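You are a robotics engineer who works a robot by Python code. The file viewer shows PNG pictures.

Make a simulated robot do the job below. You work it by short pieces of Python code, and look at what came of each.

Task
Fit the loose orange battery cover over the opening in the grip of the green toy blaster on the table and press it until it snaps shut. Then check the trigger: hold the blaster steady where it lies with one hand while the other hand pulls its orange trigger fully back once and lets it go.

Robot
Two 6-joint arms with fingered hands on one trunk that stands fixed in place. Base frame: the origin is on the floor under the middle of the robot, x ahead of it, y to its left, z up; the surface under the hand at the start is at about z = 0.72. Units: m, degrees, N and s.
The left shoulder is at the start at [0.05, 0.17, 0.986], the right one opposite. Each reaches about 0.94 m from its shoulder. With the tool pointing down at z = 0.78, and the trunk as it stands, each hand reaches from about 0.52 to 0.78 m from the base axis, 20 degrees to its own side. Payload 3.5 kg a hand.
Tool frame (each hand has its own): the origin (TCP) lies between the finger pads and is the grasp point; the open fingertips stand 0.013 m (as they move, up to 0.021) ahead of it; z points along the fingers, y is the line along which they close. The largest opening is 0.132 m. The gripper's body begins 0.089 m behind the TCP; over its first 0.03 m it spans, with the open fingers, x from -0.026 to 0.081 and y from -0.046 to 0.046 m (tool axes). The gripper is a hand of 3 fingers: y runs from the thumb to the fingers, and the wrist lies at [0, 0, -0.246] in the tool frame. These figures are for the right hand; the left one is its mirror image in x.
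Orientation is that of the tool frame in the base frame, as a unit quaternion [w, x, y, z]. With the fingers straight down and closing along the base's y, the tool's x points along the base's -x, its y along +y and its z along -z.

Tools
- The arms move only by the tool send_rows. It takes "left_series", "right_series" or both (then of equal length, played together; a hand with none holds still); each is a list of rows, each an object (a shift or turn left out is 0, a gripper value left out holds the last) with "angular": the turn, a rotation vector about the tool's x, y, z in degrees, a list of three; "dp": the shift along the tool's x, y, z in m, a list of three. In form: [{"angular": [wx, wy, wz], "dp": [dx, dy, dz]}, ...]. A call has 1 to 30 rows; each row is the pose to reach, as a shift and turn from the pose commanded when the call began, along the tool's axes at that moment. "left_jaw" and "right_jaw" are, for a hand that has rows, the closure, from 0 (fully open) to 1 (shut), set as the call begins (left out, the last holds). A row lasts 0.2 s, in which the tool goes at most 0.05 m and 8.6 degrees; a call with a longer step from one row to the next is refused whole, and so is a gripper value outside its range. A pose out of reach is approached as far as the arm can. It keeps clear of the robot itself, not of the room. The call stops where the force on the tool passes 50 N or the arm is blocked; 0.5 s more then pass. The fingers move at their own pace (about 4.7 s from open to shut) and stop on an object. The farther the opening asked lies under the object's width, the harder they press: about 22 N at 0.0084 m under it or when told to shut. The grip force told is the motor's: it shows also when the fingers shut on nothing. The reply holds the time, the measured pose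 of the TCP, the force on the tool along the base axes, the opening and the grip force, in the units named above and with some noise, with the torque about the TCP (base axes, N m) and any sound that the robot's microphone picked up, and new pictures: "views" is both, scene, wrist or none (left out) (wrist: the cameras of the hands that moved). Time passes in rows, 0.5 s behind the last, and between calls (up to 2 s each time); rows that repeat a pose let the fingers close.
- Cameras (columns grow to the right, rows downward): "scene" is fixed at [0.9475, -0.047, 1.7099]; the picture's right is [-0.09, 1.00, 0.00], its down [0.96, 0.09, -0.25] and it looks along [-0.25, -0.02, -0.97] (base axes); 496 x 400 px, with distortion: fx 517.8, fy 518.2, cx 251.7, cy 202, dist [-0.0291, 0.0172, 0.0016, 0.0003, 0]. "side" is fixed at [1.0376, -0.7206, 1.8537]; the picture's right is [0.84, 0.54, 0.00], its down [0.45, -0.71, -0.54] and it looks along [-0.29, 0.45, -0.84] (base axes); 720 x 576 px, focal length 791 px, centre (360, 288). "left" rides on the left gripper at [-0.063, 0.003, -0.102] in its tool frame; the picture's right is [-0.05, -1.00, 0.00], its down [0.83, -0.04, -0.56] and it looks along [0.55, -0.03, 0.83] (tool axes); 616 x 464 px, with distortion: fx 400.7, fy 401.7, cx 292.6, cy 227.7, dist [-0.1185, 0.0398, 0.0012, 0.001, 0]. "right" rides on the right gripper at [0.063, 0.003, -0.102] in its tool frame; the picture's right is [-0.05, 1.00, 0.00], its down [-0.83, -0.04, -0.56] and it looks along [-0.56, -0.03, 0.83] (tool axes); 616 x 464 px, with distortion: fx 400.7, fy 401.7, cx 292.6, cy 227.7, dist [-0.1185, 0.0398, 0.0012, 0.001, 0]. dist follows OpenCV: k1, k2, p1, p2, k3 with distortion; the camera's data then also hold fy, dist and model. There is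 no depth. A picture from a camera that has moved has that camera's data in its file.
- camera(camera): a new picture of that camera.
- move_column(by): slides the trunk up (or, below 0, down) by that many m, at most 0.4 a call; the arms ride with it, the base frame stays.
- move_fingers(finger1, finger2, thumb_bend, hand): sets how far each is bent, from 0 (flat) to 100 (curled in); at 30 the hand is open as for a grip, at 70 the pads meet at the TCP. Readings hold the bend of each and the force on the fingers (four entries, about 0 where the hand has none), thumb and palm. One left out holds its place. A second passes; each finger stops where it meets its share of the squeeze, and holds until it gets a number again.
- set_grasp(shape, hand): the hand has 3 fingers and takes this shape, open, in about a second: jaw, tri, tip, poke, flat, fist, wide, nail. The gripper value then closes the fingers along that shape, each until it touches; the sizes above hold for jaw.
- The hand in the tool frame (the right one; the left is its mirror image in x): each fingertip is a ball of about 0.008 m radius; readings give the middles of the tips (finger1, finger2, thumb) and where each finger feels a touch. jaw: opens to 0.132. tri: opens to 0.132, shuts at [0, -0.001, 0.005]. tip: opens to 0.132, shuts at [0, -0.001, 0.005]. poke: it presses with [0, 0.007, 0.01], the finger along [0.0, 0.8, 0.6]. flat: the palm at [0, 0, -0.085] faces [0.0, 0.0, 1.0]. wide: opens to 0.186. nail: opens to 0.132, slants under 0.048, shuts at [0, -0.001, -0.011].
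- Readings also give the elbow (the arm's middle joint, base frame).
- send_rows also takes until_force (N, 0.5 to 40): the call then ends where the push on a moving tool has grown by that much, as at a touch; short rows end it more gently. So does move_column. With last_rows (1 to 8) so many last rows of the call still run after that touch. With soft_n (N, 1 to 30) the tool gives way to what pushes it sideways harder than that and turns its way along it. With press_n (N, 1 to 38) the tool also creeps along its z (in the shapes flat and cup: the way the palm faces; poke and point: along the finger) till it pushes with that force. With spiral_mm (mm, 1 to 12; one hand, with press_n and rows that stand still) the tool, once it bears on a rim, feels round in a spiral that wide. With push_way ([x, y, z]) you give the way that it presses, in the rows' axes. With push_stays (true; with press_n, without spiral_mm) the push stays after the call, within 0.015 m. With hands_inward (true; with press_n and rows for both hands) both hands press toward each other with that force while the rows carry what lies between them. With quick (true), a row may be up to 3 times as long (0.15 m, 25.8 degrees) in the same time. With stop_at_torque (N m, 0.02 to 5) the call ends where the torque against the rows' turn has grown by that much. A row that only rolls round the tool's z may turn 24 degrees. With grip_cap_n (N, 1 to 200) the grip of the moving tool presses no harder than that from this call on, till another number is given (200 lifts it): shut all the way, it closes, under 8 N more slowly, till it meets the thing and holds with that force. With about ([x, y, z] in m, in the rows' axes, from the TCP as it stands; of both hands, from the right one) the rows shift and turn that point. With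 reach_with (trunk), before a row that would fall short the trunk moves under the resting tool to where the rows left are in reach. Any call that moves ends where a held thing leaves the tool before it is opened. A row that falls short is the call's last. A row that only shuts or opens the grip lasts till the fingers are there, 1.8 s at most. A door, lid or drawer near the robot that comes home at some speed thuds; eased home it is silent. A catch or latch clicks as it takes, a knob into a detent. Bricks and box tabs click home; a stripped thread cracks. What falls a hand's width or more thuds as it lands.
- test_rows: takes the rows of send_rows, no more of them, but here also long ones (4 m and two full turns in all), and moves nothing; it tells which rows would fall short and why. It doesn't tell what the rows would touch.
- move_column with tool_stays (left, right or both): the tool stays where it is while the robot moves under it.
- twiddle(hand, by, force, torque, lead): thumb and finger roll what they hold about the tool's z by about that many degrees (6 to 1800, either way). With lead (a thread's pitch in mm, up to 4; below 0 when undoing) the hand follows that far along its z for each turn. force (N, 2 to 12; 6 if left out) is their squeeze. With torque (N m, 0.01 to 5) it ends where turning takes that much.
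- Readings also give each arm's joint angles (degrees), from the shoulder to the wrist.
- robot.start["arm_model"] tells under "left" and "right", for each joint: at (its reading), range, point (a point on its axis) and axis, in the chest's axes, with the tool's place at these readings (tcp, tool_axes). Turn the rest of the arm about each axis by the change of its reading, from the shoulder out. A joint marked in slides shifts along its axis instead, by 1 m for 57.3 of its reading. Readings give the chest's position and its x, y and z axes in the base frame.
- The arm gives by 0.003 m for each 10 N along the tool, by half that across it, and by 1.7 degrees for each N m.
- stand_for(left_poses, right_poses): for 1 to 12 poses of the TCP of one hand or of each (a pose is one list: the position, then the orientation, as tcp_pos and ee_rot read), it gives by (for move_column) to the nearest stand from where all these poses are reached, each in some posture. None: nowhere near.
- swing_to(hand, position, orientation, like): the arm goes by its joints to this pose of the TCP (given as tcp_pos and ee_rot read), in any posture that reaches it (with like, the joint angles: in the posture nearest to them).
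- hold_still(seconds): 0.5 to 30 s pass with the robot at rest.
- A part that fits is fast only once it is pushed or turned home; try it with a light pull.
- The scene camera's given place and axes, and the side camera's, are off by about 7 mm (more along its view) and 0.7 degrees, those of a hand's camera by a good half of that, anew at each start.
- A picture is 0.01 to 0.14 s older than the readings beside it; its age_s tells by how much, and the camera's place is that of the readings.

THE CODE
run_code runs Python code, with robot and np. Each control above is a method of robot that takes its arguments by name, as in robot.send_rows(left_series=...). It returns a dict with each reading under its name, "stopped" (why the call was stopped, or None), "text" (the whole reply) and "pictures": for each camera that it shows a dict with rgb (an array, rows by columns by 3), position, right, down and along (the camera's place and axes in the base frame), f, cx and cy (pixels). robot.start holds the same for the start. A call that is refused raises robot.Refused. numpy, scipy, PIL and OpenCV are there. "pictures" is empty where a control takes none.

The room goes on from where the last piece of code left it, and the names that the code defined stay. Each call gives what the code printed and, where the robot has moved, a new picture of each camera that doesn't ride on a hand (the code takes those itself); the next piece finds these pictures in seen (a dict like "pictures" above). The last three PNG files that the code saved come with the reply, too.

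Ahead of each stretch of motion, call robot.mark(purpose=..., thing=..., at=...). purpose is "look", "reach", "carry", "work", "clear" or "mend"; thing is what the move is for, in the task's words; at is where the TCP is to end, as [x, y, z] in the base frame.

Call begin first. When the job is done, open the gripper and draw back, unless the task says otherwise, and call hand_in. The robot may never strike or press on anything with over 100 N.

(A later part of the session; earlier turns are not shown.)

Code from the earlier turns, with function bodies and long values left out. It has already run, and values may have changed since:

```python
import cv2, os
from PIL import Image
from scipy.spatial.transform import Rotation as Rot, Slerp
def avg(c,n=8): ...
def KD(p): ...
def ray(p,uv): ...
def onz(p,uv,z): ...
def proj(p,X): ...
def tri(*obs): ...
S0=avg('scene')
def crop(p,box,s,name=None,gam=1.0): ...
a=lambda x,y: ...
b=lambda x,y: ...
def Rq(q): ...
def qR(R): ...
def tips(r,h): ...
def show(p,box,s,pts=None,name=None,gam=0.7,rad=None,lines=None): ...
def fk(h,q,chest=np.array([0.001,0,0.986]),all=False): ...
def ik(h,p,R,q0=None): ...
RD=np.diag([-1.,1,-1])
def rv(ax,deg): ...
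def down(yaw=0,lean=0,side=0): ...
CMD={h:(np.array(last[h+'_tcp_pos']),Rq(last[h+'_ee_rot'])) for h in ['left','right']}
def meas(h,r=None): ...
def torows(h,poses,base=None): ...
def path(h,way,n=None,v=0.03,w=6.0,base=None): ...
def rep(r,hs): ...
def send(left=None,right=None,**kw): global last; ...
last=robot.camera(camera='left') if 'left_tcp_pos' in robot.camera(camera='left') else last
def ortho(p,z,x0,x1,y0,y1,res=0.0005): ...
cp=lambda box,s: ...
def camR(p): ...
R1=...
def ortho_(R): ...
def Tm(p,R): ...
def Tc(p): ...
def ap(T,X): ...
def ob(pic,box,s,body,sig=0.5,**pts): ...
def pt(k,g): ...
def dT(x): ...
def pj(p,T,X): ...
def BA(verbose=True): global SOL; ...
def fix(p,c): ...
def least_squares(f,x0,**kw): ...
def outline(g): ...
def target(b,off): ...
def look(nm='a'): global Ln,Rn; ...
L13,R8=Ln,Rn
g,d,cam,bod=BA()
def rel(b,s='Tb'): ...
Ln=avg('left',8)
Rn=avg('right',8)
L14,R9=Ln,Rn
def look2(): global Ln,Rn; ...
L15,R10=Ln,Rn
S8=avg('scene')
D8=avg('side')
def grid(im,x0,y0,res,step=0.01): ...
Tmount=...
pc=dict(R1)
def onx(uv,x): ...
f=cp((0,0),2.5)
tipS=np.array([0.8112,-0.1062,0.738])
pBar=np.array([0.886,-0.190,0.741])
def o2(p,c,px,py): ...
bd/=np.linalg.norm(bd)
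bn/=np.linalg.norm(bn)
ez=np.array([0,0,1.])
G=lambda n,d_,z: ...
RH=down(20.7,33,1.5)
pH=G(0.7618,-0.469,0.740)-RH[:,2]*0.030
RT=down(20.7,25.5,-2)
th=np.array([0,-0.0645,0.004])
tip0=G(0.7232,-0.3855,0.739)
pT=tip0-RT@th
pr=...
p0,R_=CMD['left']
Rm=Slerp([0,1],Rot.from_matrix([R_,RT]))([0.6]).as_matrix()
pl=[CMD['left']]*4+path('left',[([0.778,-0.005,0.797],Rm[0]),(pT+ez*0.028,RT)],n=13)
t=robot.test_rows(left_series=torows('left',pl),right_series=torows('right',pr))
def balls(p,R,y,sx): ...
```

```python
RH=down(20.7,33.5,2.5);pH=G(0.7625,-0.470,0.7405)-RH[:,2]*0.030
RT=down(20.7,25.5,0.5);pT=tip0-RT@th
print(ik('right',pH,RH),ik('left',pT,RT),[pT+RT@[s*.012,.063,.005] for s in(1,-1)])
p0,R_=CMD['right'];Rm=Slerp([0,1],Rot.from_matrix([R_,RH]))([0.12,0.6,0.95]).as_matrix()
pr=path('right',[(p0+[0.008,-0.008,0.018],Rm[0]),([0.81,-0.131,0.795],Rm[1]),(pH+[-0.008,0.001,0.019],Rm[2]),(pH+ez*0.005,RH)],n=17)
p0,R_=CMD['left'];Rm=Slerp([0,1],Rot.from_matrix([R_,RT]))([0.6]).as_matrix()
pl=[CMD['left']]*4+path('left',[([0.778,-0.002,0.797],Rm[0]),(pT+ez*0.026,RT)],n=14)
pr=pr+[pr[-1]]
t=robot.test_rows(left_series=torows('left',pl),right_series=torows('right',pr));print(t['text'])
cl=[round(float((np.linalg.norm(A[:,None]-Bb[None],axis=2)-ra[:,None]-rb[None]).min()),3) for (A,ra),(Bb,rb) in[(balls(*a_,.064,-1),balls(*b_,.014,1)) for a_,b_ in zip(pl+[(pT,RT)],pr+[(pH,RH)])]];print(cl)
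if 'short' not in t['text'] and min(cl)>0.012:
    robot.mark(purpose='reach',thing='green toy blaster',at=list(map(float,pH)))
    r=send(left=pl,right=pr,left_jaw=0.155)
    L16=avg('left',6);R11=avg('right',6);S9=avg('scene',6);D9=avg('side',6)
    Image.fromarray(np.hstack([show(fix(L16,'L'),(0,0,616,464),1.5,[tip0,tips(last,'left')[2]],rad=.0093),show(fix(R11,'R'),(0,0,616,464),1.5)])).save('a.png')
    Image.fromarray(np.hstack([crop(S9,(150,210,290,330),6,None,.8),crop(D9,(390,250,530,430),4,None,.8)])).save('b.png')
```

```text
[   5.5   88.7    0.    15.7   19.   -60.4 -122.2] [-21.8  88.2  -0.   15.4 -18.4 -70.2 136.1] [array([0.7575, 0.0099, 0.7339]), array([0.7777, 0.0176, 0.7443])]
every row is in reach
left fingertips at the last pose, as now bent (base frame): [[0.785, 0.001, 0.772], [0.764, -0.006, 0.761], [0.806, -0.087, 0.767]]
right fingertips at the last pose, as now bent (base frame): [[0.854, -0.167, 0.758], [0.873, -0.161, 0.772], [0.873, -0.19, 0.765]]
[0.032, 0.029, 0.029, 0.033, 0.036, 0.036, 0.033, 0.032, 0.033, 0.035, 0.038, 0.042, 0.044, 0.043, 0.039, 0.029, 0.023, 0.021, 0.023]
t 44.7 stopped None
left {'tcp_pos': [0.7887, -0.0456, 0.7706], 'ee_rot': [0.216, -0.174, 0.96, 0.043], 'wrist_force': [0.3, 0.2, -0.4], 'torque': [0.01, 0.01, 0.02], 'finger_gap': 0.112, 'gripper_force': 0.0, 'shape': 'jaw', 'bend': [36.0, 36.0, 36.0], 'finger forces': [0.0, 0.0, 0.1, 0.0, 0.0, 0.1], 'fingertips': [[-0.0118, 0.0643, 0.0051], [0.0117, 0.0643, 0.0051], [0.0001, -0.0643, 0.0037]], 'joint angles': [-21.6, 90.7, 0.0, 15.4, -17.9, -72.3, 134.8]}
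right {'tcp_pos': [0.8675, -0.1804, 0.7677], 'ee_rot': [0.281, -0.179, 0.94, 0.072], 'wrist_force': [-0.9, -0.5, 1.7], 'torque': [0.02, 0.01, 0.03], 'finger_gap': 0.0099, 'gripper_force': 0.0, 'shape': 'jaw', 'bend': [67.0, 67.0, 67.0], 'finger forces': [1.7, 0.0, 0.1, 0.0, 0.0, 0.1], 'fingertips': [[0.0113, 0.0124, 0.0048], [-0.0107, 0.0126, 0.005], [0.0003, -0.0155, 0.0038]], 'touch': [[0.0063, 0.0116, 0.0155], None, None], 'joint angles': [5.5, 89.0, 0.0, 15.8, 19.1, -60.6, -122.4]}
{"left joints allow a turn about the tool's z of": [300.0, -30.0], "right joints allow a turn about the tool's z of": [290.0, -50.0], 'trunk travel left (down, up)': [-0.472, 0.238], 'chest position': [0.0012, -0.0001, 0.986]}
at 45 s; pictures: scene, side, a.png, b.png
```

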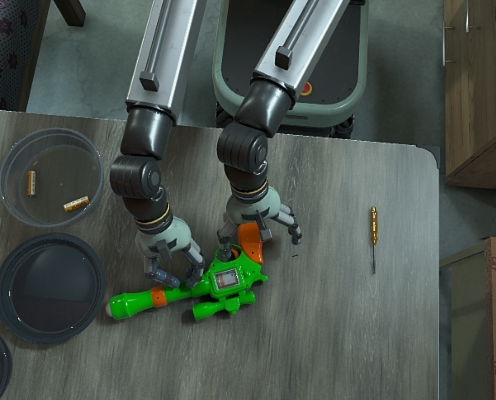

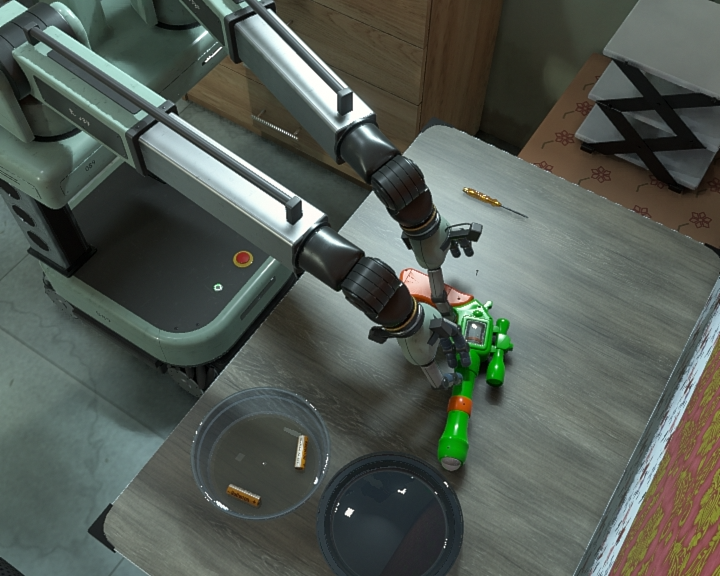

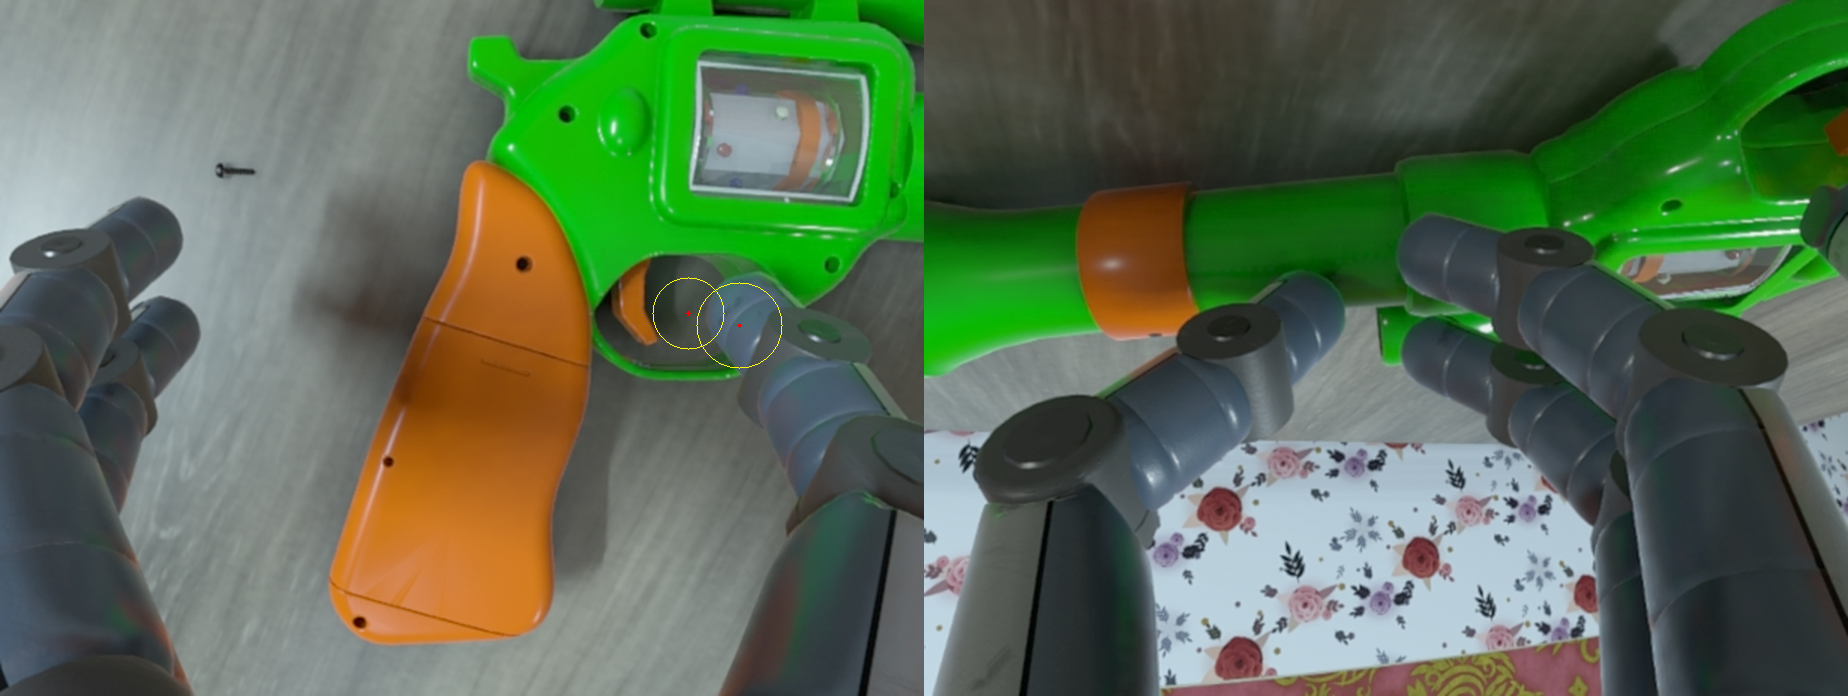

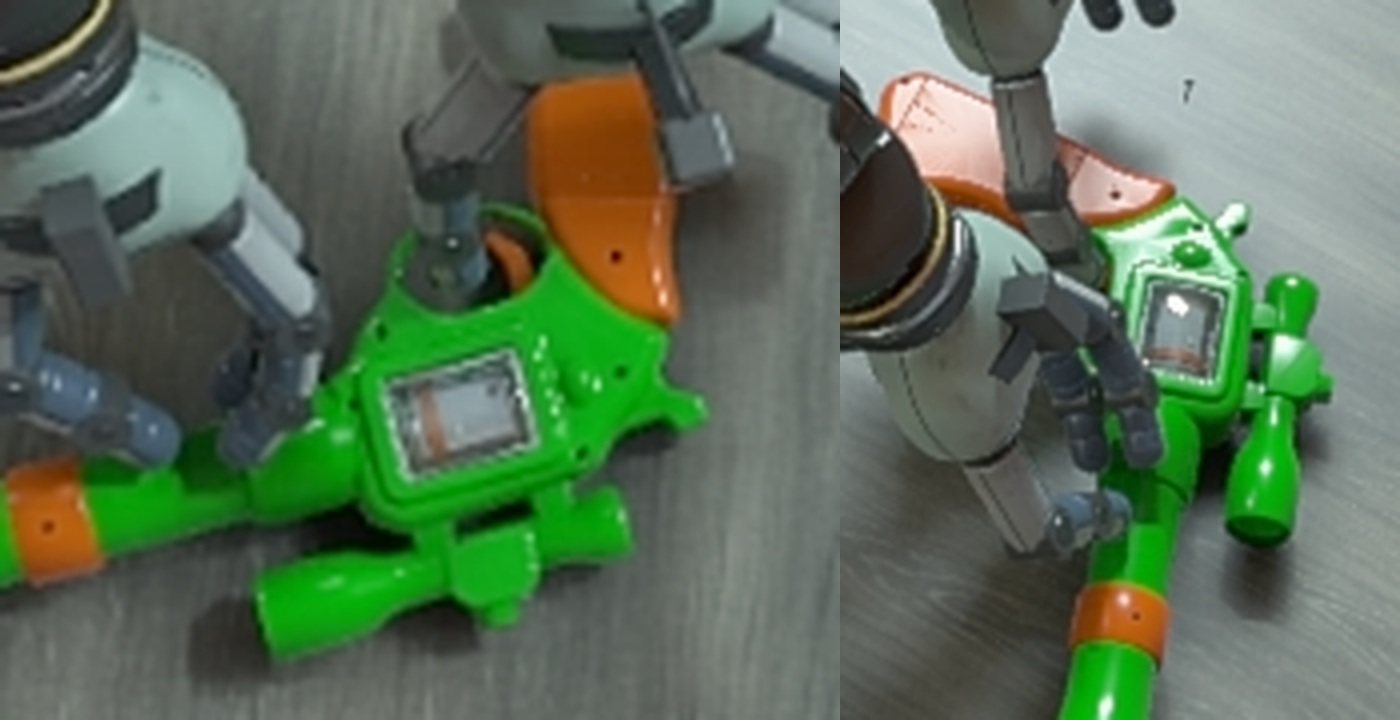

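```python
robot.mark(purpose='work',thing='green toy blaster',at=list(map(float,meas('right')[0]-ez*0.003)))
way=meas('right')[1].T@(-ez-0.1*bn);way/=np.linalg.norm(way)
r=send(right=[CMD['right']]*5,press_n=14,push_way=[float(v) for v in way],push_stays=True)
L17=avg('left',6);R12=avg('right',6);S9=avg('scene',6)
show(fix(L17,'L'),(300,100,616,330),4,[tip0,tips(last,'left')[2]],'a.png',rad=.0093)
Image.fromarray(np.hstack([crop(S9,(150,210,290,326),6,None,.8),crop(R12,(0,0,616,464),1.5,None,.7)])).save('b.png')
print(CMD['left'][0],last['left_tcp_pos'],last['left_ee_rot'],qR(CMD['left'][1]))
Tl=Tc(L17);Rl=Rq(last['left_ee_rot']);print('tcp by cam',L17['position']-Rl@[-0.0635,0.0035,-0.102])
```

```text
t 45.9 stopped None
right {'tcp_pos': [0.865, -0.1808, 0.7639], 'ee_rot': [0.286, -0.179, 0.939, 0.073], 'wrist_force': [-0.3, 1.2, 13.6], 'mean force': [0.22, 0.62, 9.59], 'still pressing with': 14, 'torque': [0.1, -0.11, -0.07], 'finger_gap': 0.0113, 'gripper_force': 0.0, 'shape': 'jaw', 'bend': [67.0, 68.0, 66.0], 'finger forces': [0.7, 10.4, 0.0, 0.1, 3.5, 0.0], 'fingertips': [[0.0113, 0.0124, 0.0048], [-0.0107, 0.0126, 0.005], [0.0007, -0.0143, 0.0041]], 'touch': [[0.0074, 0.0121, 0.0135], [-0.0067, 0.0112, 0.0146], [0.0022, -0.0162, 0.0146]], 'joint angles': [5.6, 88.5, 0.0, 15.6, 19.5, -59.6, -122.8]}
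{"right joints allow a turn about the tool's z of": [290.0, -50.0], 'trunk travel left (down, up)': [-0.472, 0.238], 'chest position': [-0.0002, 0.0001, 0.9857]}
[ 0.7881 -0.0459  0.7691] [0.7874, -0.0451, 0.7713] [0.217, -0.173, 0.96, 0.042] [0.21633973259261705, -0.1761763656730867, 0.9592900221060245, 0.043836762743166974]
tcp by cam [ 0.7889 -0.0462  0.7719]
at 46 s; pictures: scene, side, a.png, b.png
```

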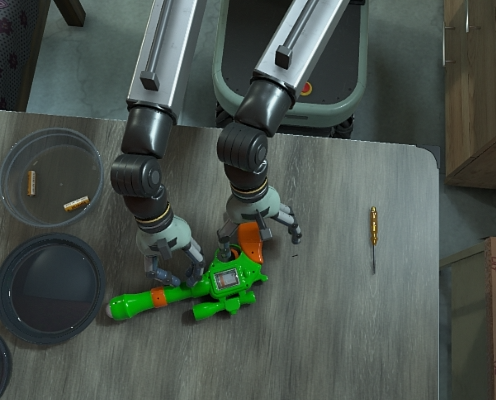

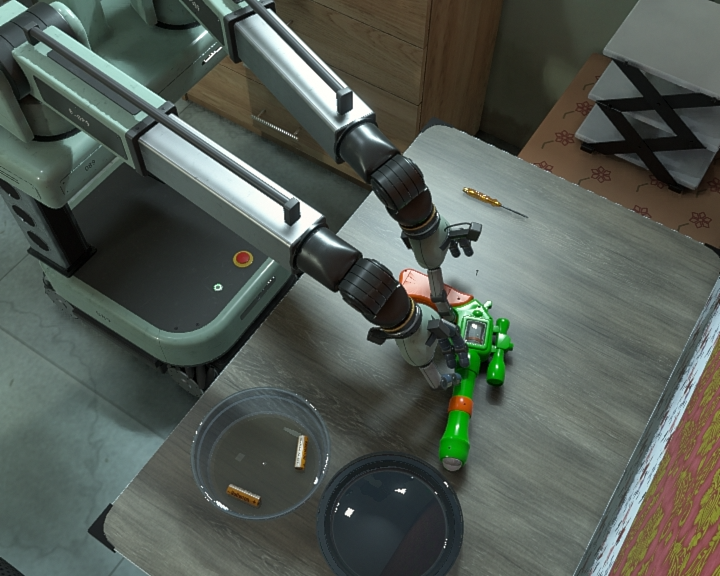

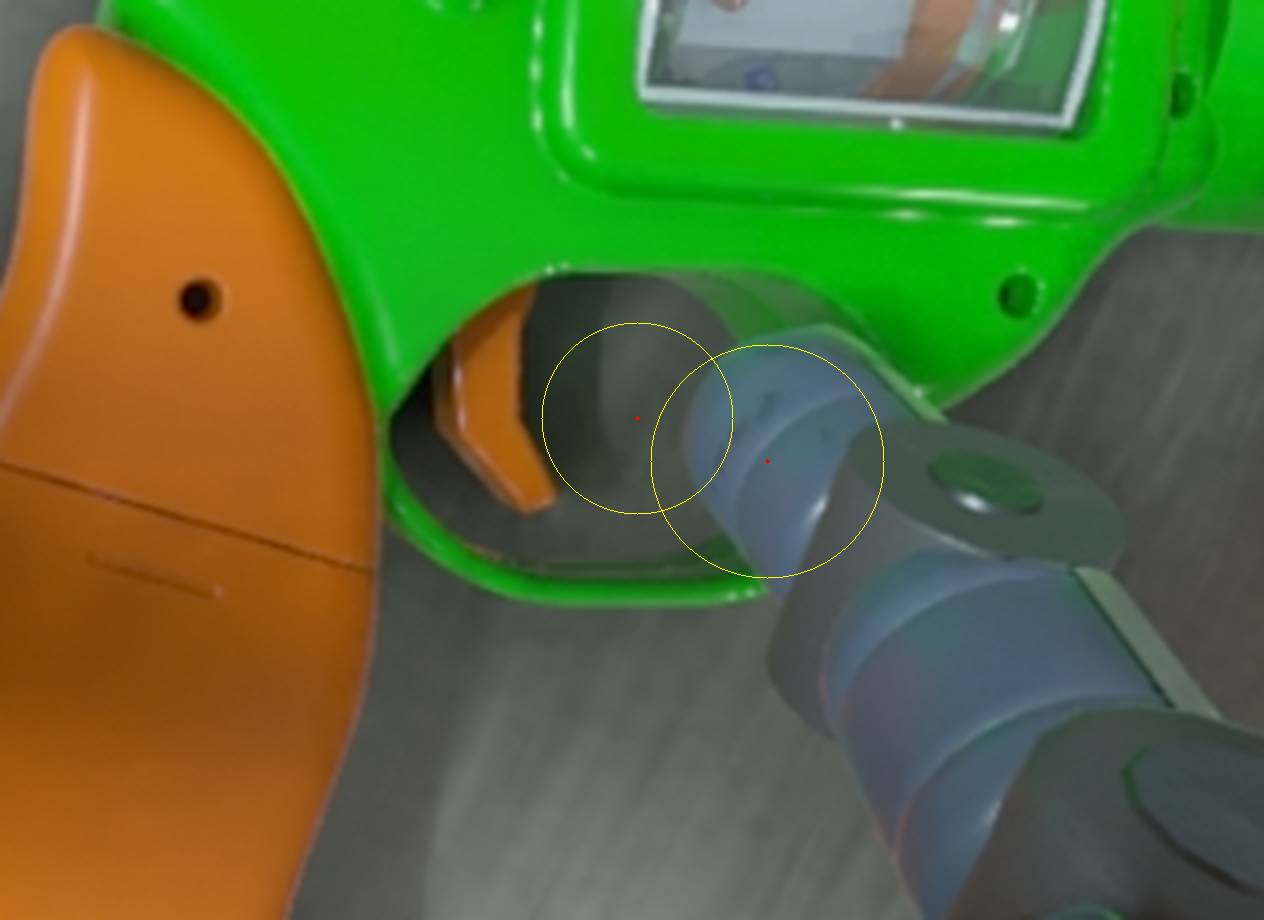

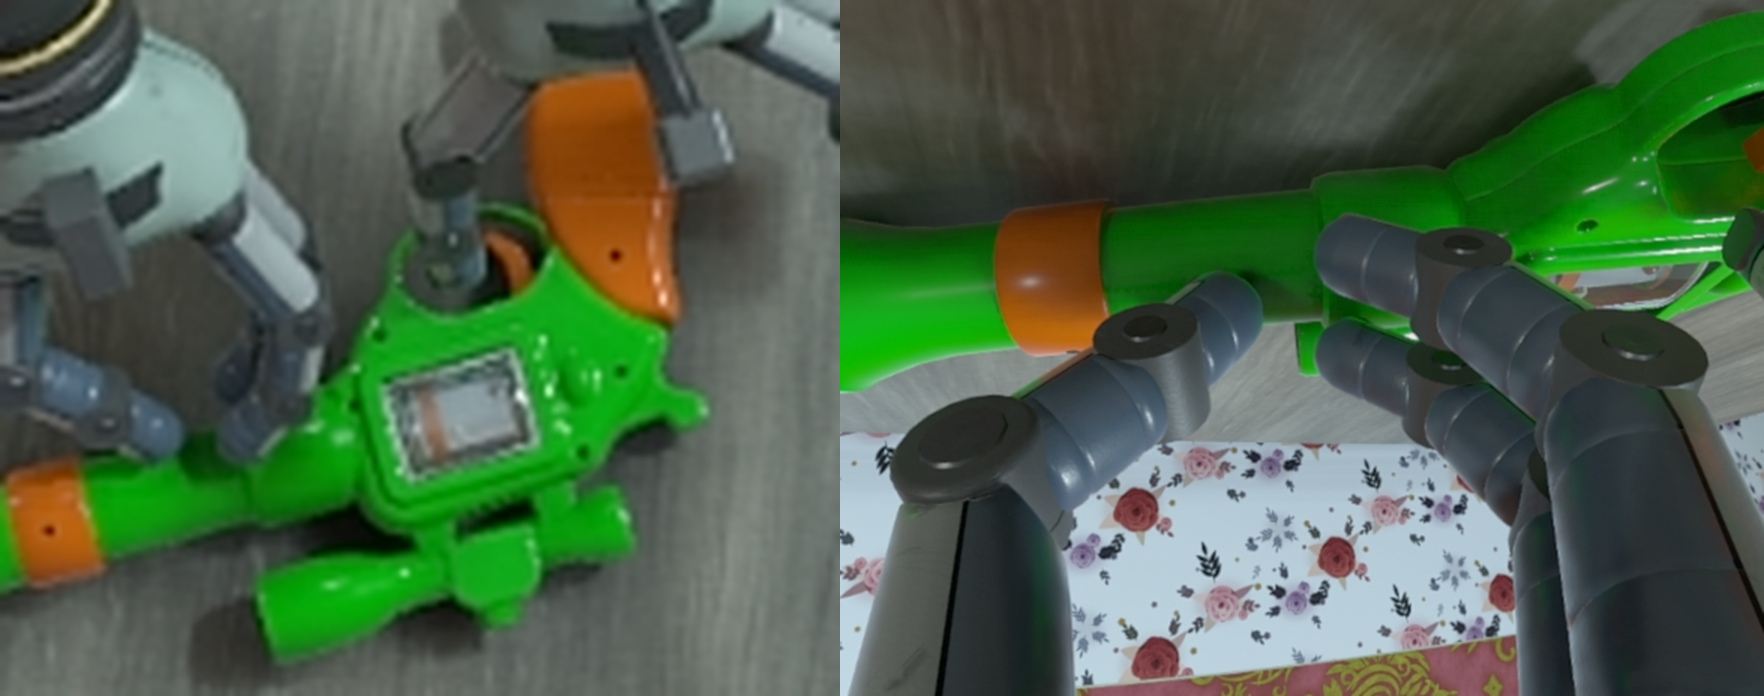

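```python
p0,R_=CMD['left'];pIn=p0-ez*0.0285+bd*0.001-bn*0.0005
robot.mark(purpose='reach',thing='orange trigger',at=list(map(float,pIn+ez*0.0025)))
r=send(left=path('left',[(pIn,R_)],n=7),until_force=3.0)
rep(last,['right'])
def look3():
    global Ln,Rn,Sn
    Ln=avg('left',6);Rn=avg('right',4);Sn=avg('scene',6)
    T=tips(last,'left')[2];c=Ln['position'];print('tip n,d,z',T@bn,T@bd,T[2],'cam',c@bn,c@bd,c[2],'F',np.array(last['left_wrist_force'])@np.stack([bn,bd,ez],1))
    show(fix(Ln,'L'),(300,100,616,330),4,None,'a.png',gam=.6)
    Image.fromarray(np.hstack([crop(Sn,(180,220,280,307),8,None,.7),crop(Rn,(416,0,616,232),3,None,.6)])).save('b.png')
look3();L18=Ln
```

```text
t 48.9 stopped None
left {'tcp_pos': [0.7851, -0.0424, 0.7424], 'ee_rot': [0.217, -0.173, 0.96, 0.042], 'wrist_force': [0.2, -0.3, 0.4], 'torque': [-0.02, -0.02, 0.01], 'finger_gap': 0.112, 'gripper_force': 0.0, 'shape': 'jaw', 'bend': [36.0, 36.0, 36.0], 'finger forces': [0.0, 0.0, 0.0, 0.0, 0.3, 0.0], 'fingertips': [[-0.0118, 0.0643, 0.0051], [0.0117, 0.0643, 0.0051], [0.0001, -0.0643, 0.0037]], 'joint angles': [-21.5, 88.3, 0.0, 15.2, -18.1, -69.9, 135.5]}
{"left joints allow a turn about the tool's z of": [300.0, -30.0], 'trunk travel left (down, up)': [-0.472, 0.238], 'chest position': [-0.0003, -0.0, 0.9857]}
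t 48.9 stopped None
right {'tcp_pos': [0.865, -0.181, 0.7642], 'ee_rot': [0.286, -0.179, 0.938, 0.075], 'wrist_force': [0.1, 0.1, 13.7], 'still pressing with': 14, 'torque': [0.18, -0.1, 0.0], 'finger_gap': 0.011, 'gripper_force': 0.1, 'shape': 'jaw', 'bend': [67.0, 67.0, 66.0], 'finger forces': [0.1, 13.9, 0.0, 0.0, 0.1, 0.0], 'fingertips': [[0.0118, 0.0137, 0.0054], [-0.0107, 0.0126, 0.005], [0.0007, -0.0143, 0.0041]], 'touch': [None, [-0.0069, 0.0113, 0.0141], None], 'joint angles': [5.7, 88.5, 0.0, 15.7, 19.8, -59.7, -122.9]}
{"left joints allow a turn about the tool's z of": [300.0, -30.0], 'trunk travel left (down, up)': [-0.472, 0.238], 'chest position': [-0.0003, -0.0, 0.9857]}
tip n,d,z 0.7209576602544594 -0.38099924971429866 0.7386610304863541 cam 0.7338784534235954 -0.31578200645475596 0.8628999999999999 F [ 0.0813 -0.3513  0.4   ]
at 49 s; pictures: scene, side, a.png, b.png
```

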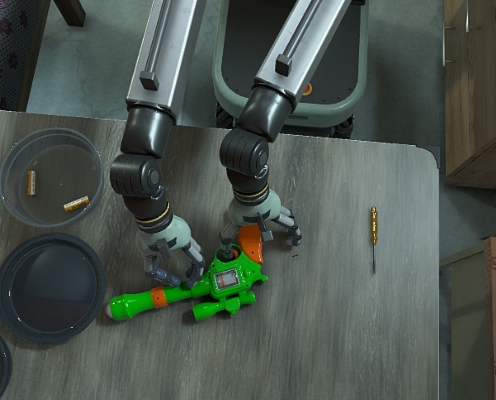

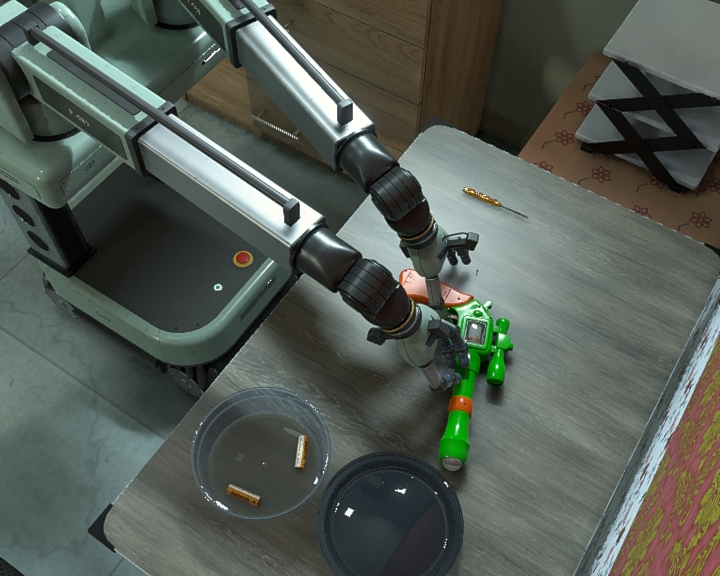

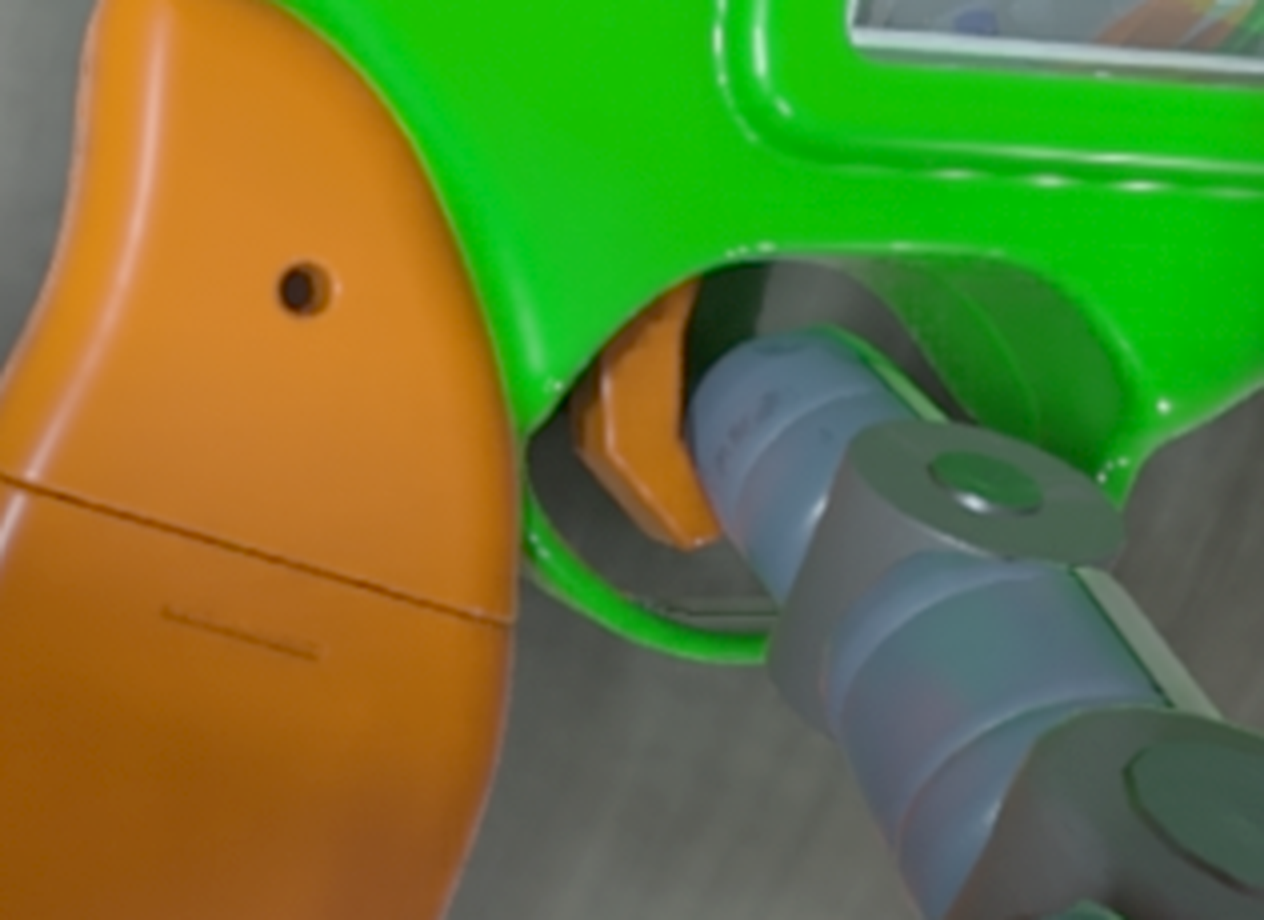

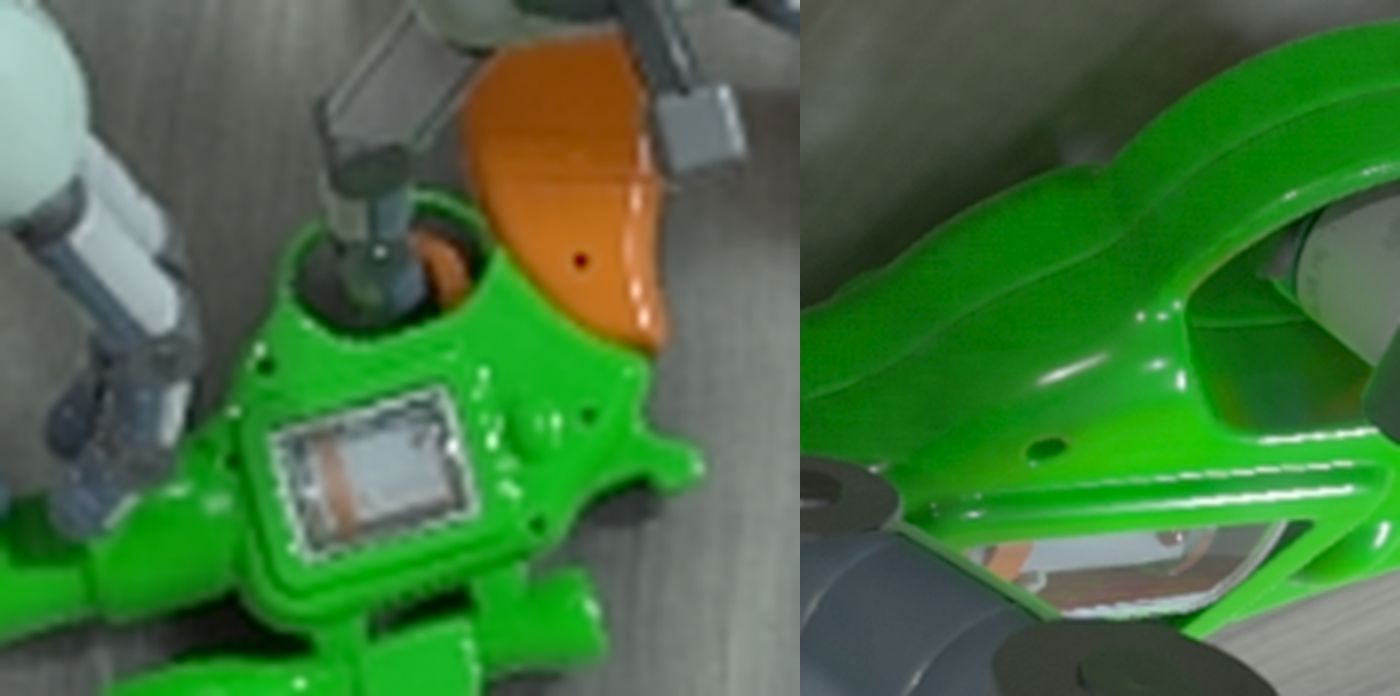

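```python
robot.mark(purpose='work',thing='orange trigger',at=list(map(float,meas('left')[0]+bd*0.009)))
way=meas('left')[1].T@bd
pIn_meas=meas('left')
r=send(left=[CMD['left']]*8,press_n=7,push_way=[float(v) for v in way])
rep(last,['right'])
look3();L19=Ln
```

```text
t 50.9 stopped None
left {'tcp_pos': [0.7835, -0.0339, 0.7434], 'ee_rot': [0.218, -0.174, 0.959, 0.041], 'wrist_force': [2.6, -3.0, -0.5], 'mean force': [0.94, -1.79, 0.11], 'torque': [-0.03, 0.02, 0.06], 'finger_gap': 0.112, 'gripper_force': 0.0, 'shape': 'jaw', 'bend': [36.0, 36.0, 36.0], 'finger forces': [0.1, 0.0, 0.0, 0.0, 3.1, 0.1], 'fingertips': [[-0.0118, 0.0643, 0.0051], [0.0117, 0.0643, 0.0051], [0.0004, -0.0651, 0.0038]], 'touch': [None, None, [0.0044, -0.0594, -0.0018]], 'joint angles': [-20.9, 88.2, 0.0, 14.9, -17.9, -69.6, 134.9]}
{"left joints allow a turn about the tool's z of": [300.0, -30.0], 'trunk travel left (down, up)': [-0.472, 0.238], 'chest position': [-0.0002, -0.0002, 0.9857], 'heard': 'click'}
t 50.9 stopped None
right {'tcp_pos': [0.8643, -0.1797, 0.7654], 'ee_rot': [0.286, -0.179, 0.938, 0.074], 'wrist_force': [1.2, 0.6, 14.0], 'mean force': [0.39, 0.21, 14.18], 'still pressing with': 14, 'torque': [0.24, -0.08, -0.03], 'finger_gap': 0.0112, 'gripper_force': 0.0, 'shape': 'jaw', 'bend': [67.0, 67.0, 66.0], 'finger forces': [0.0, 14.4, 0.0, 0.0, 0.0, 0.1], 'fingertips': [[0.0118, 0.0137, 0.0054], [-0.0107, 0.0126, 0.005], [0.0007, -0.0143, 0.0041]], 'touch': [None, [-0.0074, 0.0112, 0.0138], None], 'joint angles': [5.7, 88.5, 0.0, 15.7, 19.8, -59.7, -122.9]}
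{"left joints allow a turn about the tool's z of": [300.0, -30.0], 'trunk travel left (down, up)': [-0.472, 0.238], 'chest position': [-0.0002, -0.0002, 0.9857], 'heard': 'click'}
tip n,d,z 0.7223514527388459 -0.3732883346859026 0.7396204309211118 cam 0.7329373850917362 -0.30580832155925364 0.8627000000000001 F [ 1.3741 -3.7245 -0.5   ]
at 51 s; pictures: scene, side, a.png, b.png
```

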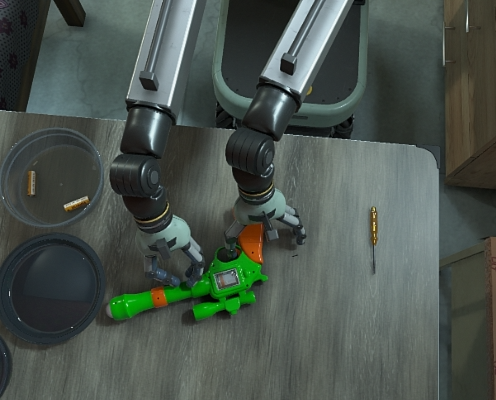

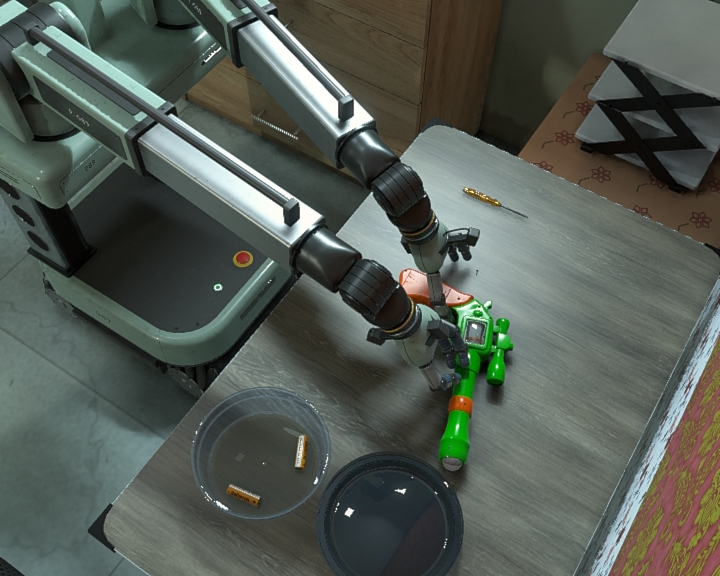

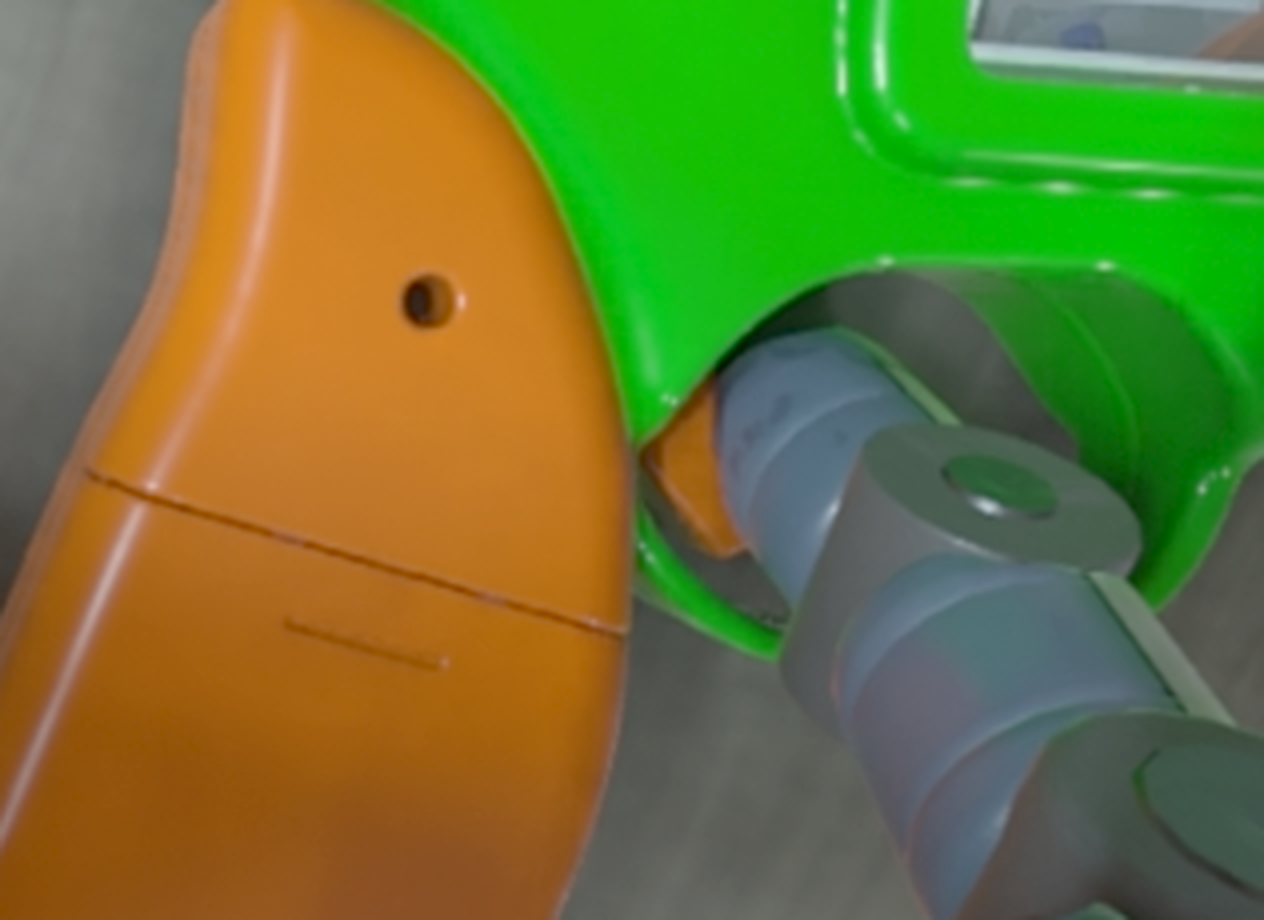

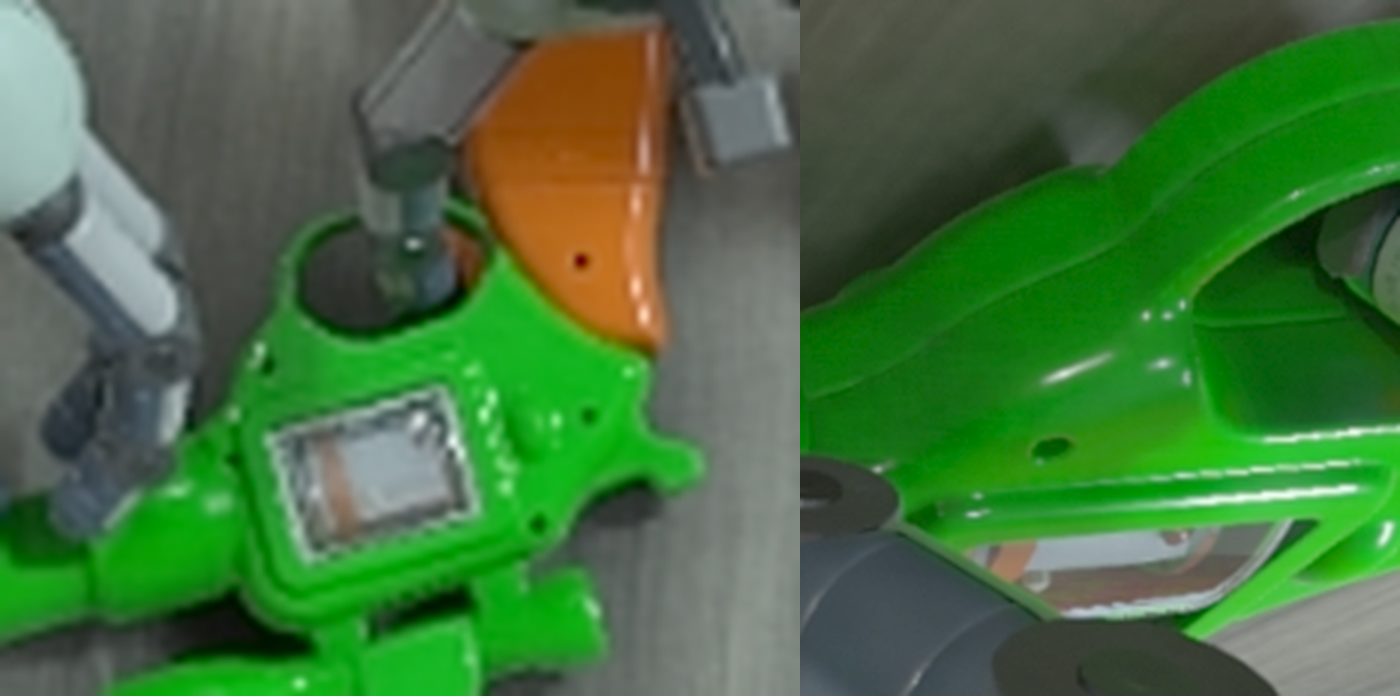

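```python
r=send(left=[CMD['left']]*6,press_n=7.5,push_way=[float(v) for v in way])
rep(last,['right'])
look3();L20=Ln
```

```text
t 52.8 stopped None
left {'tcp_pos': [0.7813, -0.0311, 0.7439], 'ee_rot': [0.218, -0.174, 0.959, 0.04], 'wrist_force': [3.2, -4.1, -0.1], 'mean force': [2.71, -4.09, 0.27], 'torque': [-0.01, -0.03, 0.1], 'finger_gap': 0.1117, 'gripper_force': 0.1, 'shape': 'jaw', 'bend': [36.0, 36.0, 36.0], 'finger forces': [0.0, 0.0, 0.1, 0.0, 5.4, 0.0], 'fingertips': [[-0.0118, 0.0643, 0.0051], [0.0117, 0.0643, 0.0051], [0.0004, -0.0653, 0.0039]], 'touch': [None, None, [0.003, -0.0587, -0.0002]], 'joint angles': [-20.7, 88.2, 0.0, 14.7, -17.8, -69.5, 134.8]}
{"left joints allow a turn about the tool's z of": [300.0, -30.0], 'trunk travel left (down, up)': [-0.472, 0.238], 'chest position': [-0.0004, -0.0002, 0.9857]}
t 52.8 stopped None
right {'tcp_pos': [0.8641, -0.1791, 0.7656], 'ee_rot': [0.287, -0.179, 0.938, 0.076], 'wrist_force': [-2.6, 0.5, 16.2], 'mean force': [-1.09, 0.43, 15.1], 'still pressing with': 14, 'torque': [0.29, -0.1, 0.03], 'finger_gap': 0.011, 'gripper_force': 0.0, 'shape': 'jaw', 'bend': [67.0, 66.0, 66.0], 'finger forces': [0.0, 15.8, 0.0, 0.0, 0.1, 0.1], 'fingertips': [[0.0118, 0.0137, 0.0054], [-0.0129, 0.0149, 0.006], [0.0007, -0.0143, 0.0041]], 'touch': [None, [-0.0075, 0.0139, 0.0149], None], 'joint angles': [5.8, 88.6, 0.0, 15.6, 19.9, -59.8, -123.0]}
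{"left joints allow a turn about the tool's z of": [300.0, -30.0], 'trunk travel left (down, up)': [-0.472, 0.238], 'chest position': [-0.0004, -0.0002, 0.9857]}
tip n,d,z 0.7212942662065828 -0.37009977608773065 0.740154594872688 cam 0.7348044270753918 -0.30255806707209926 0.8628999999999999 F [ 1.5474 -4.9654 -0.1   ]
at 53 s; pictures: scene, side, a.png, b.png
```

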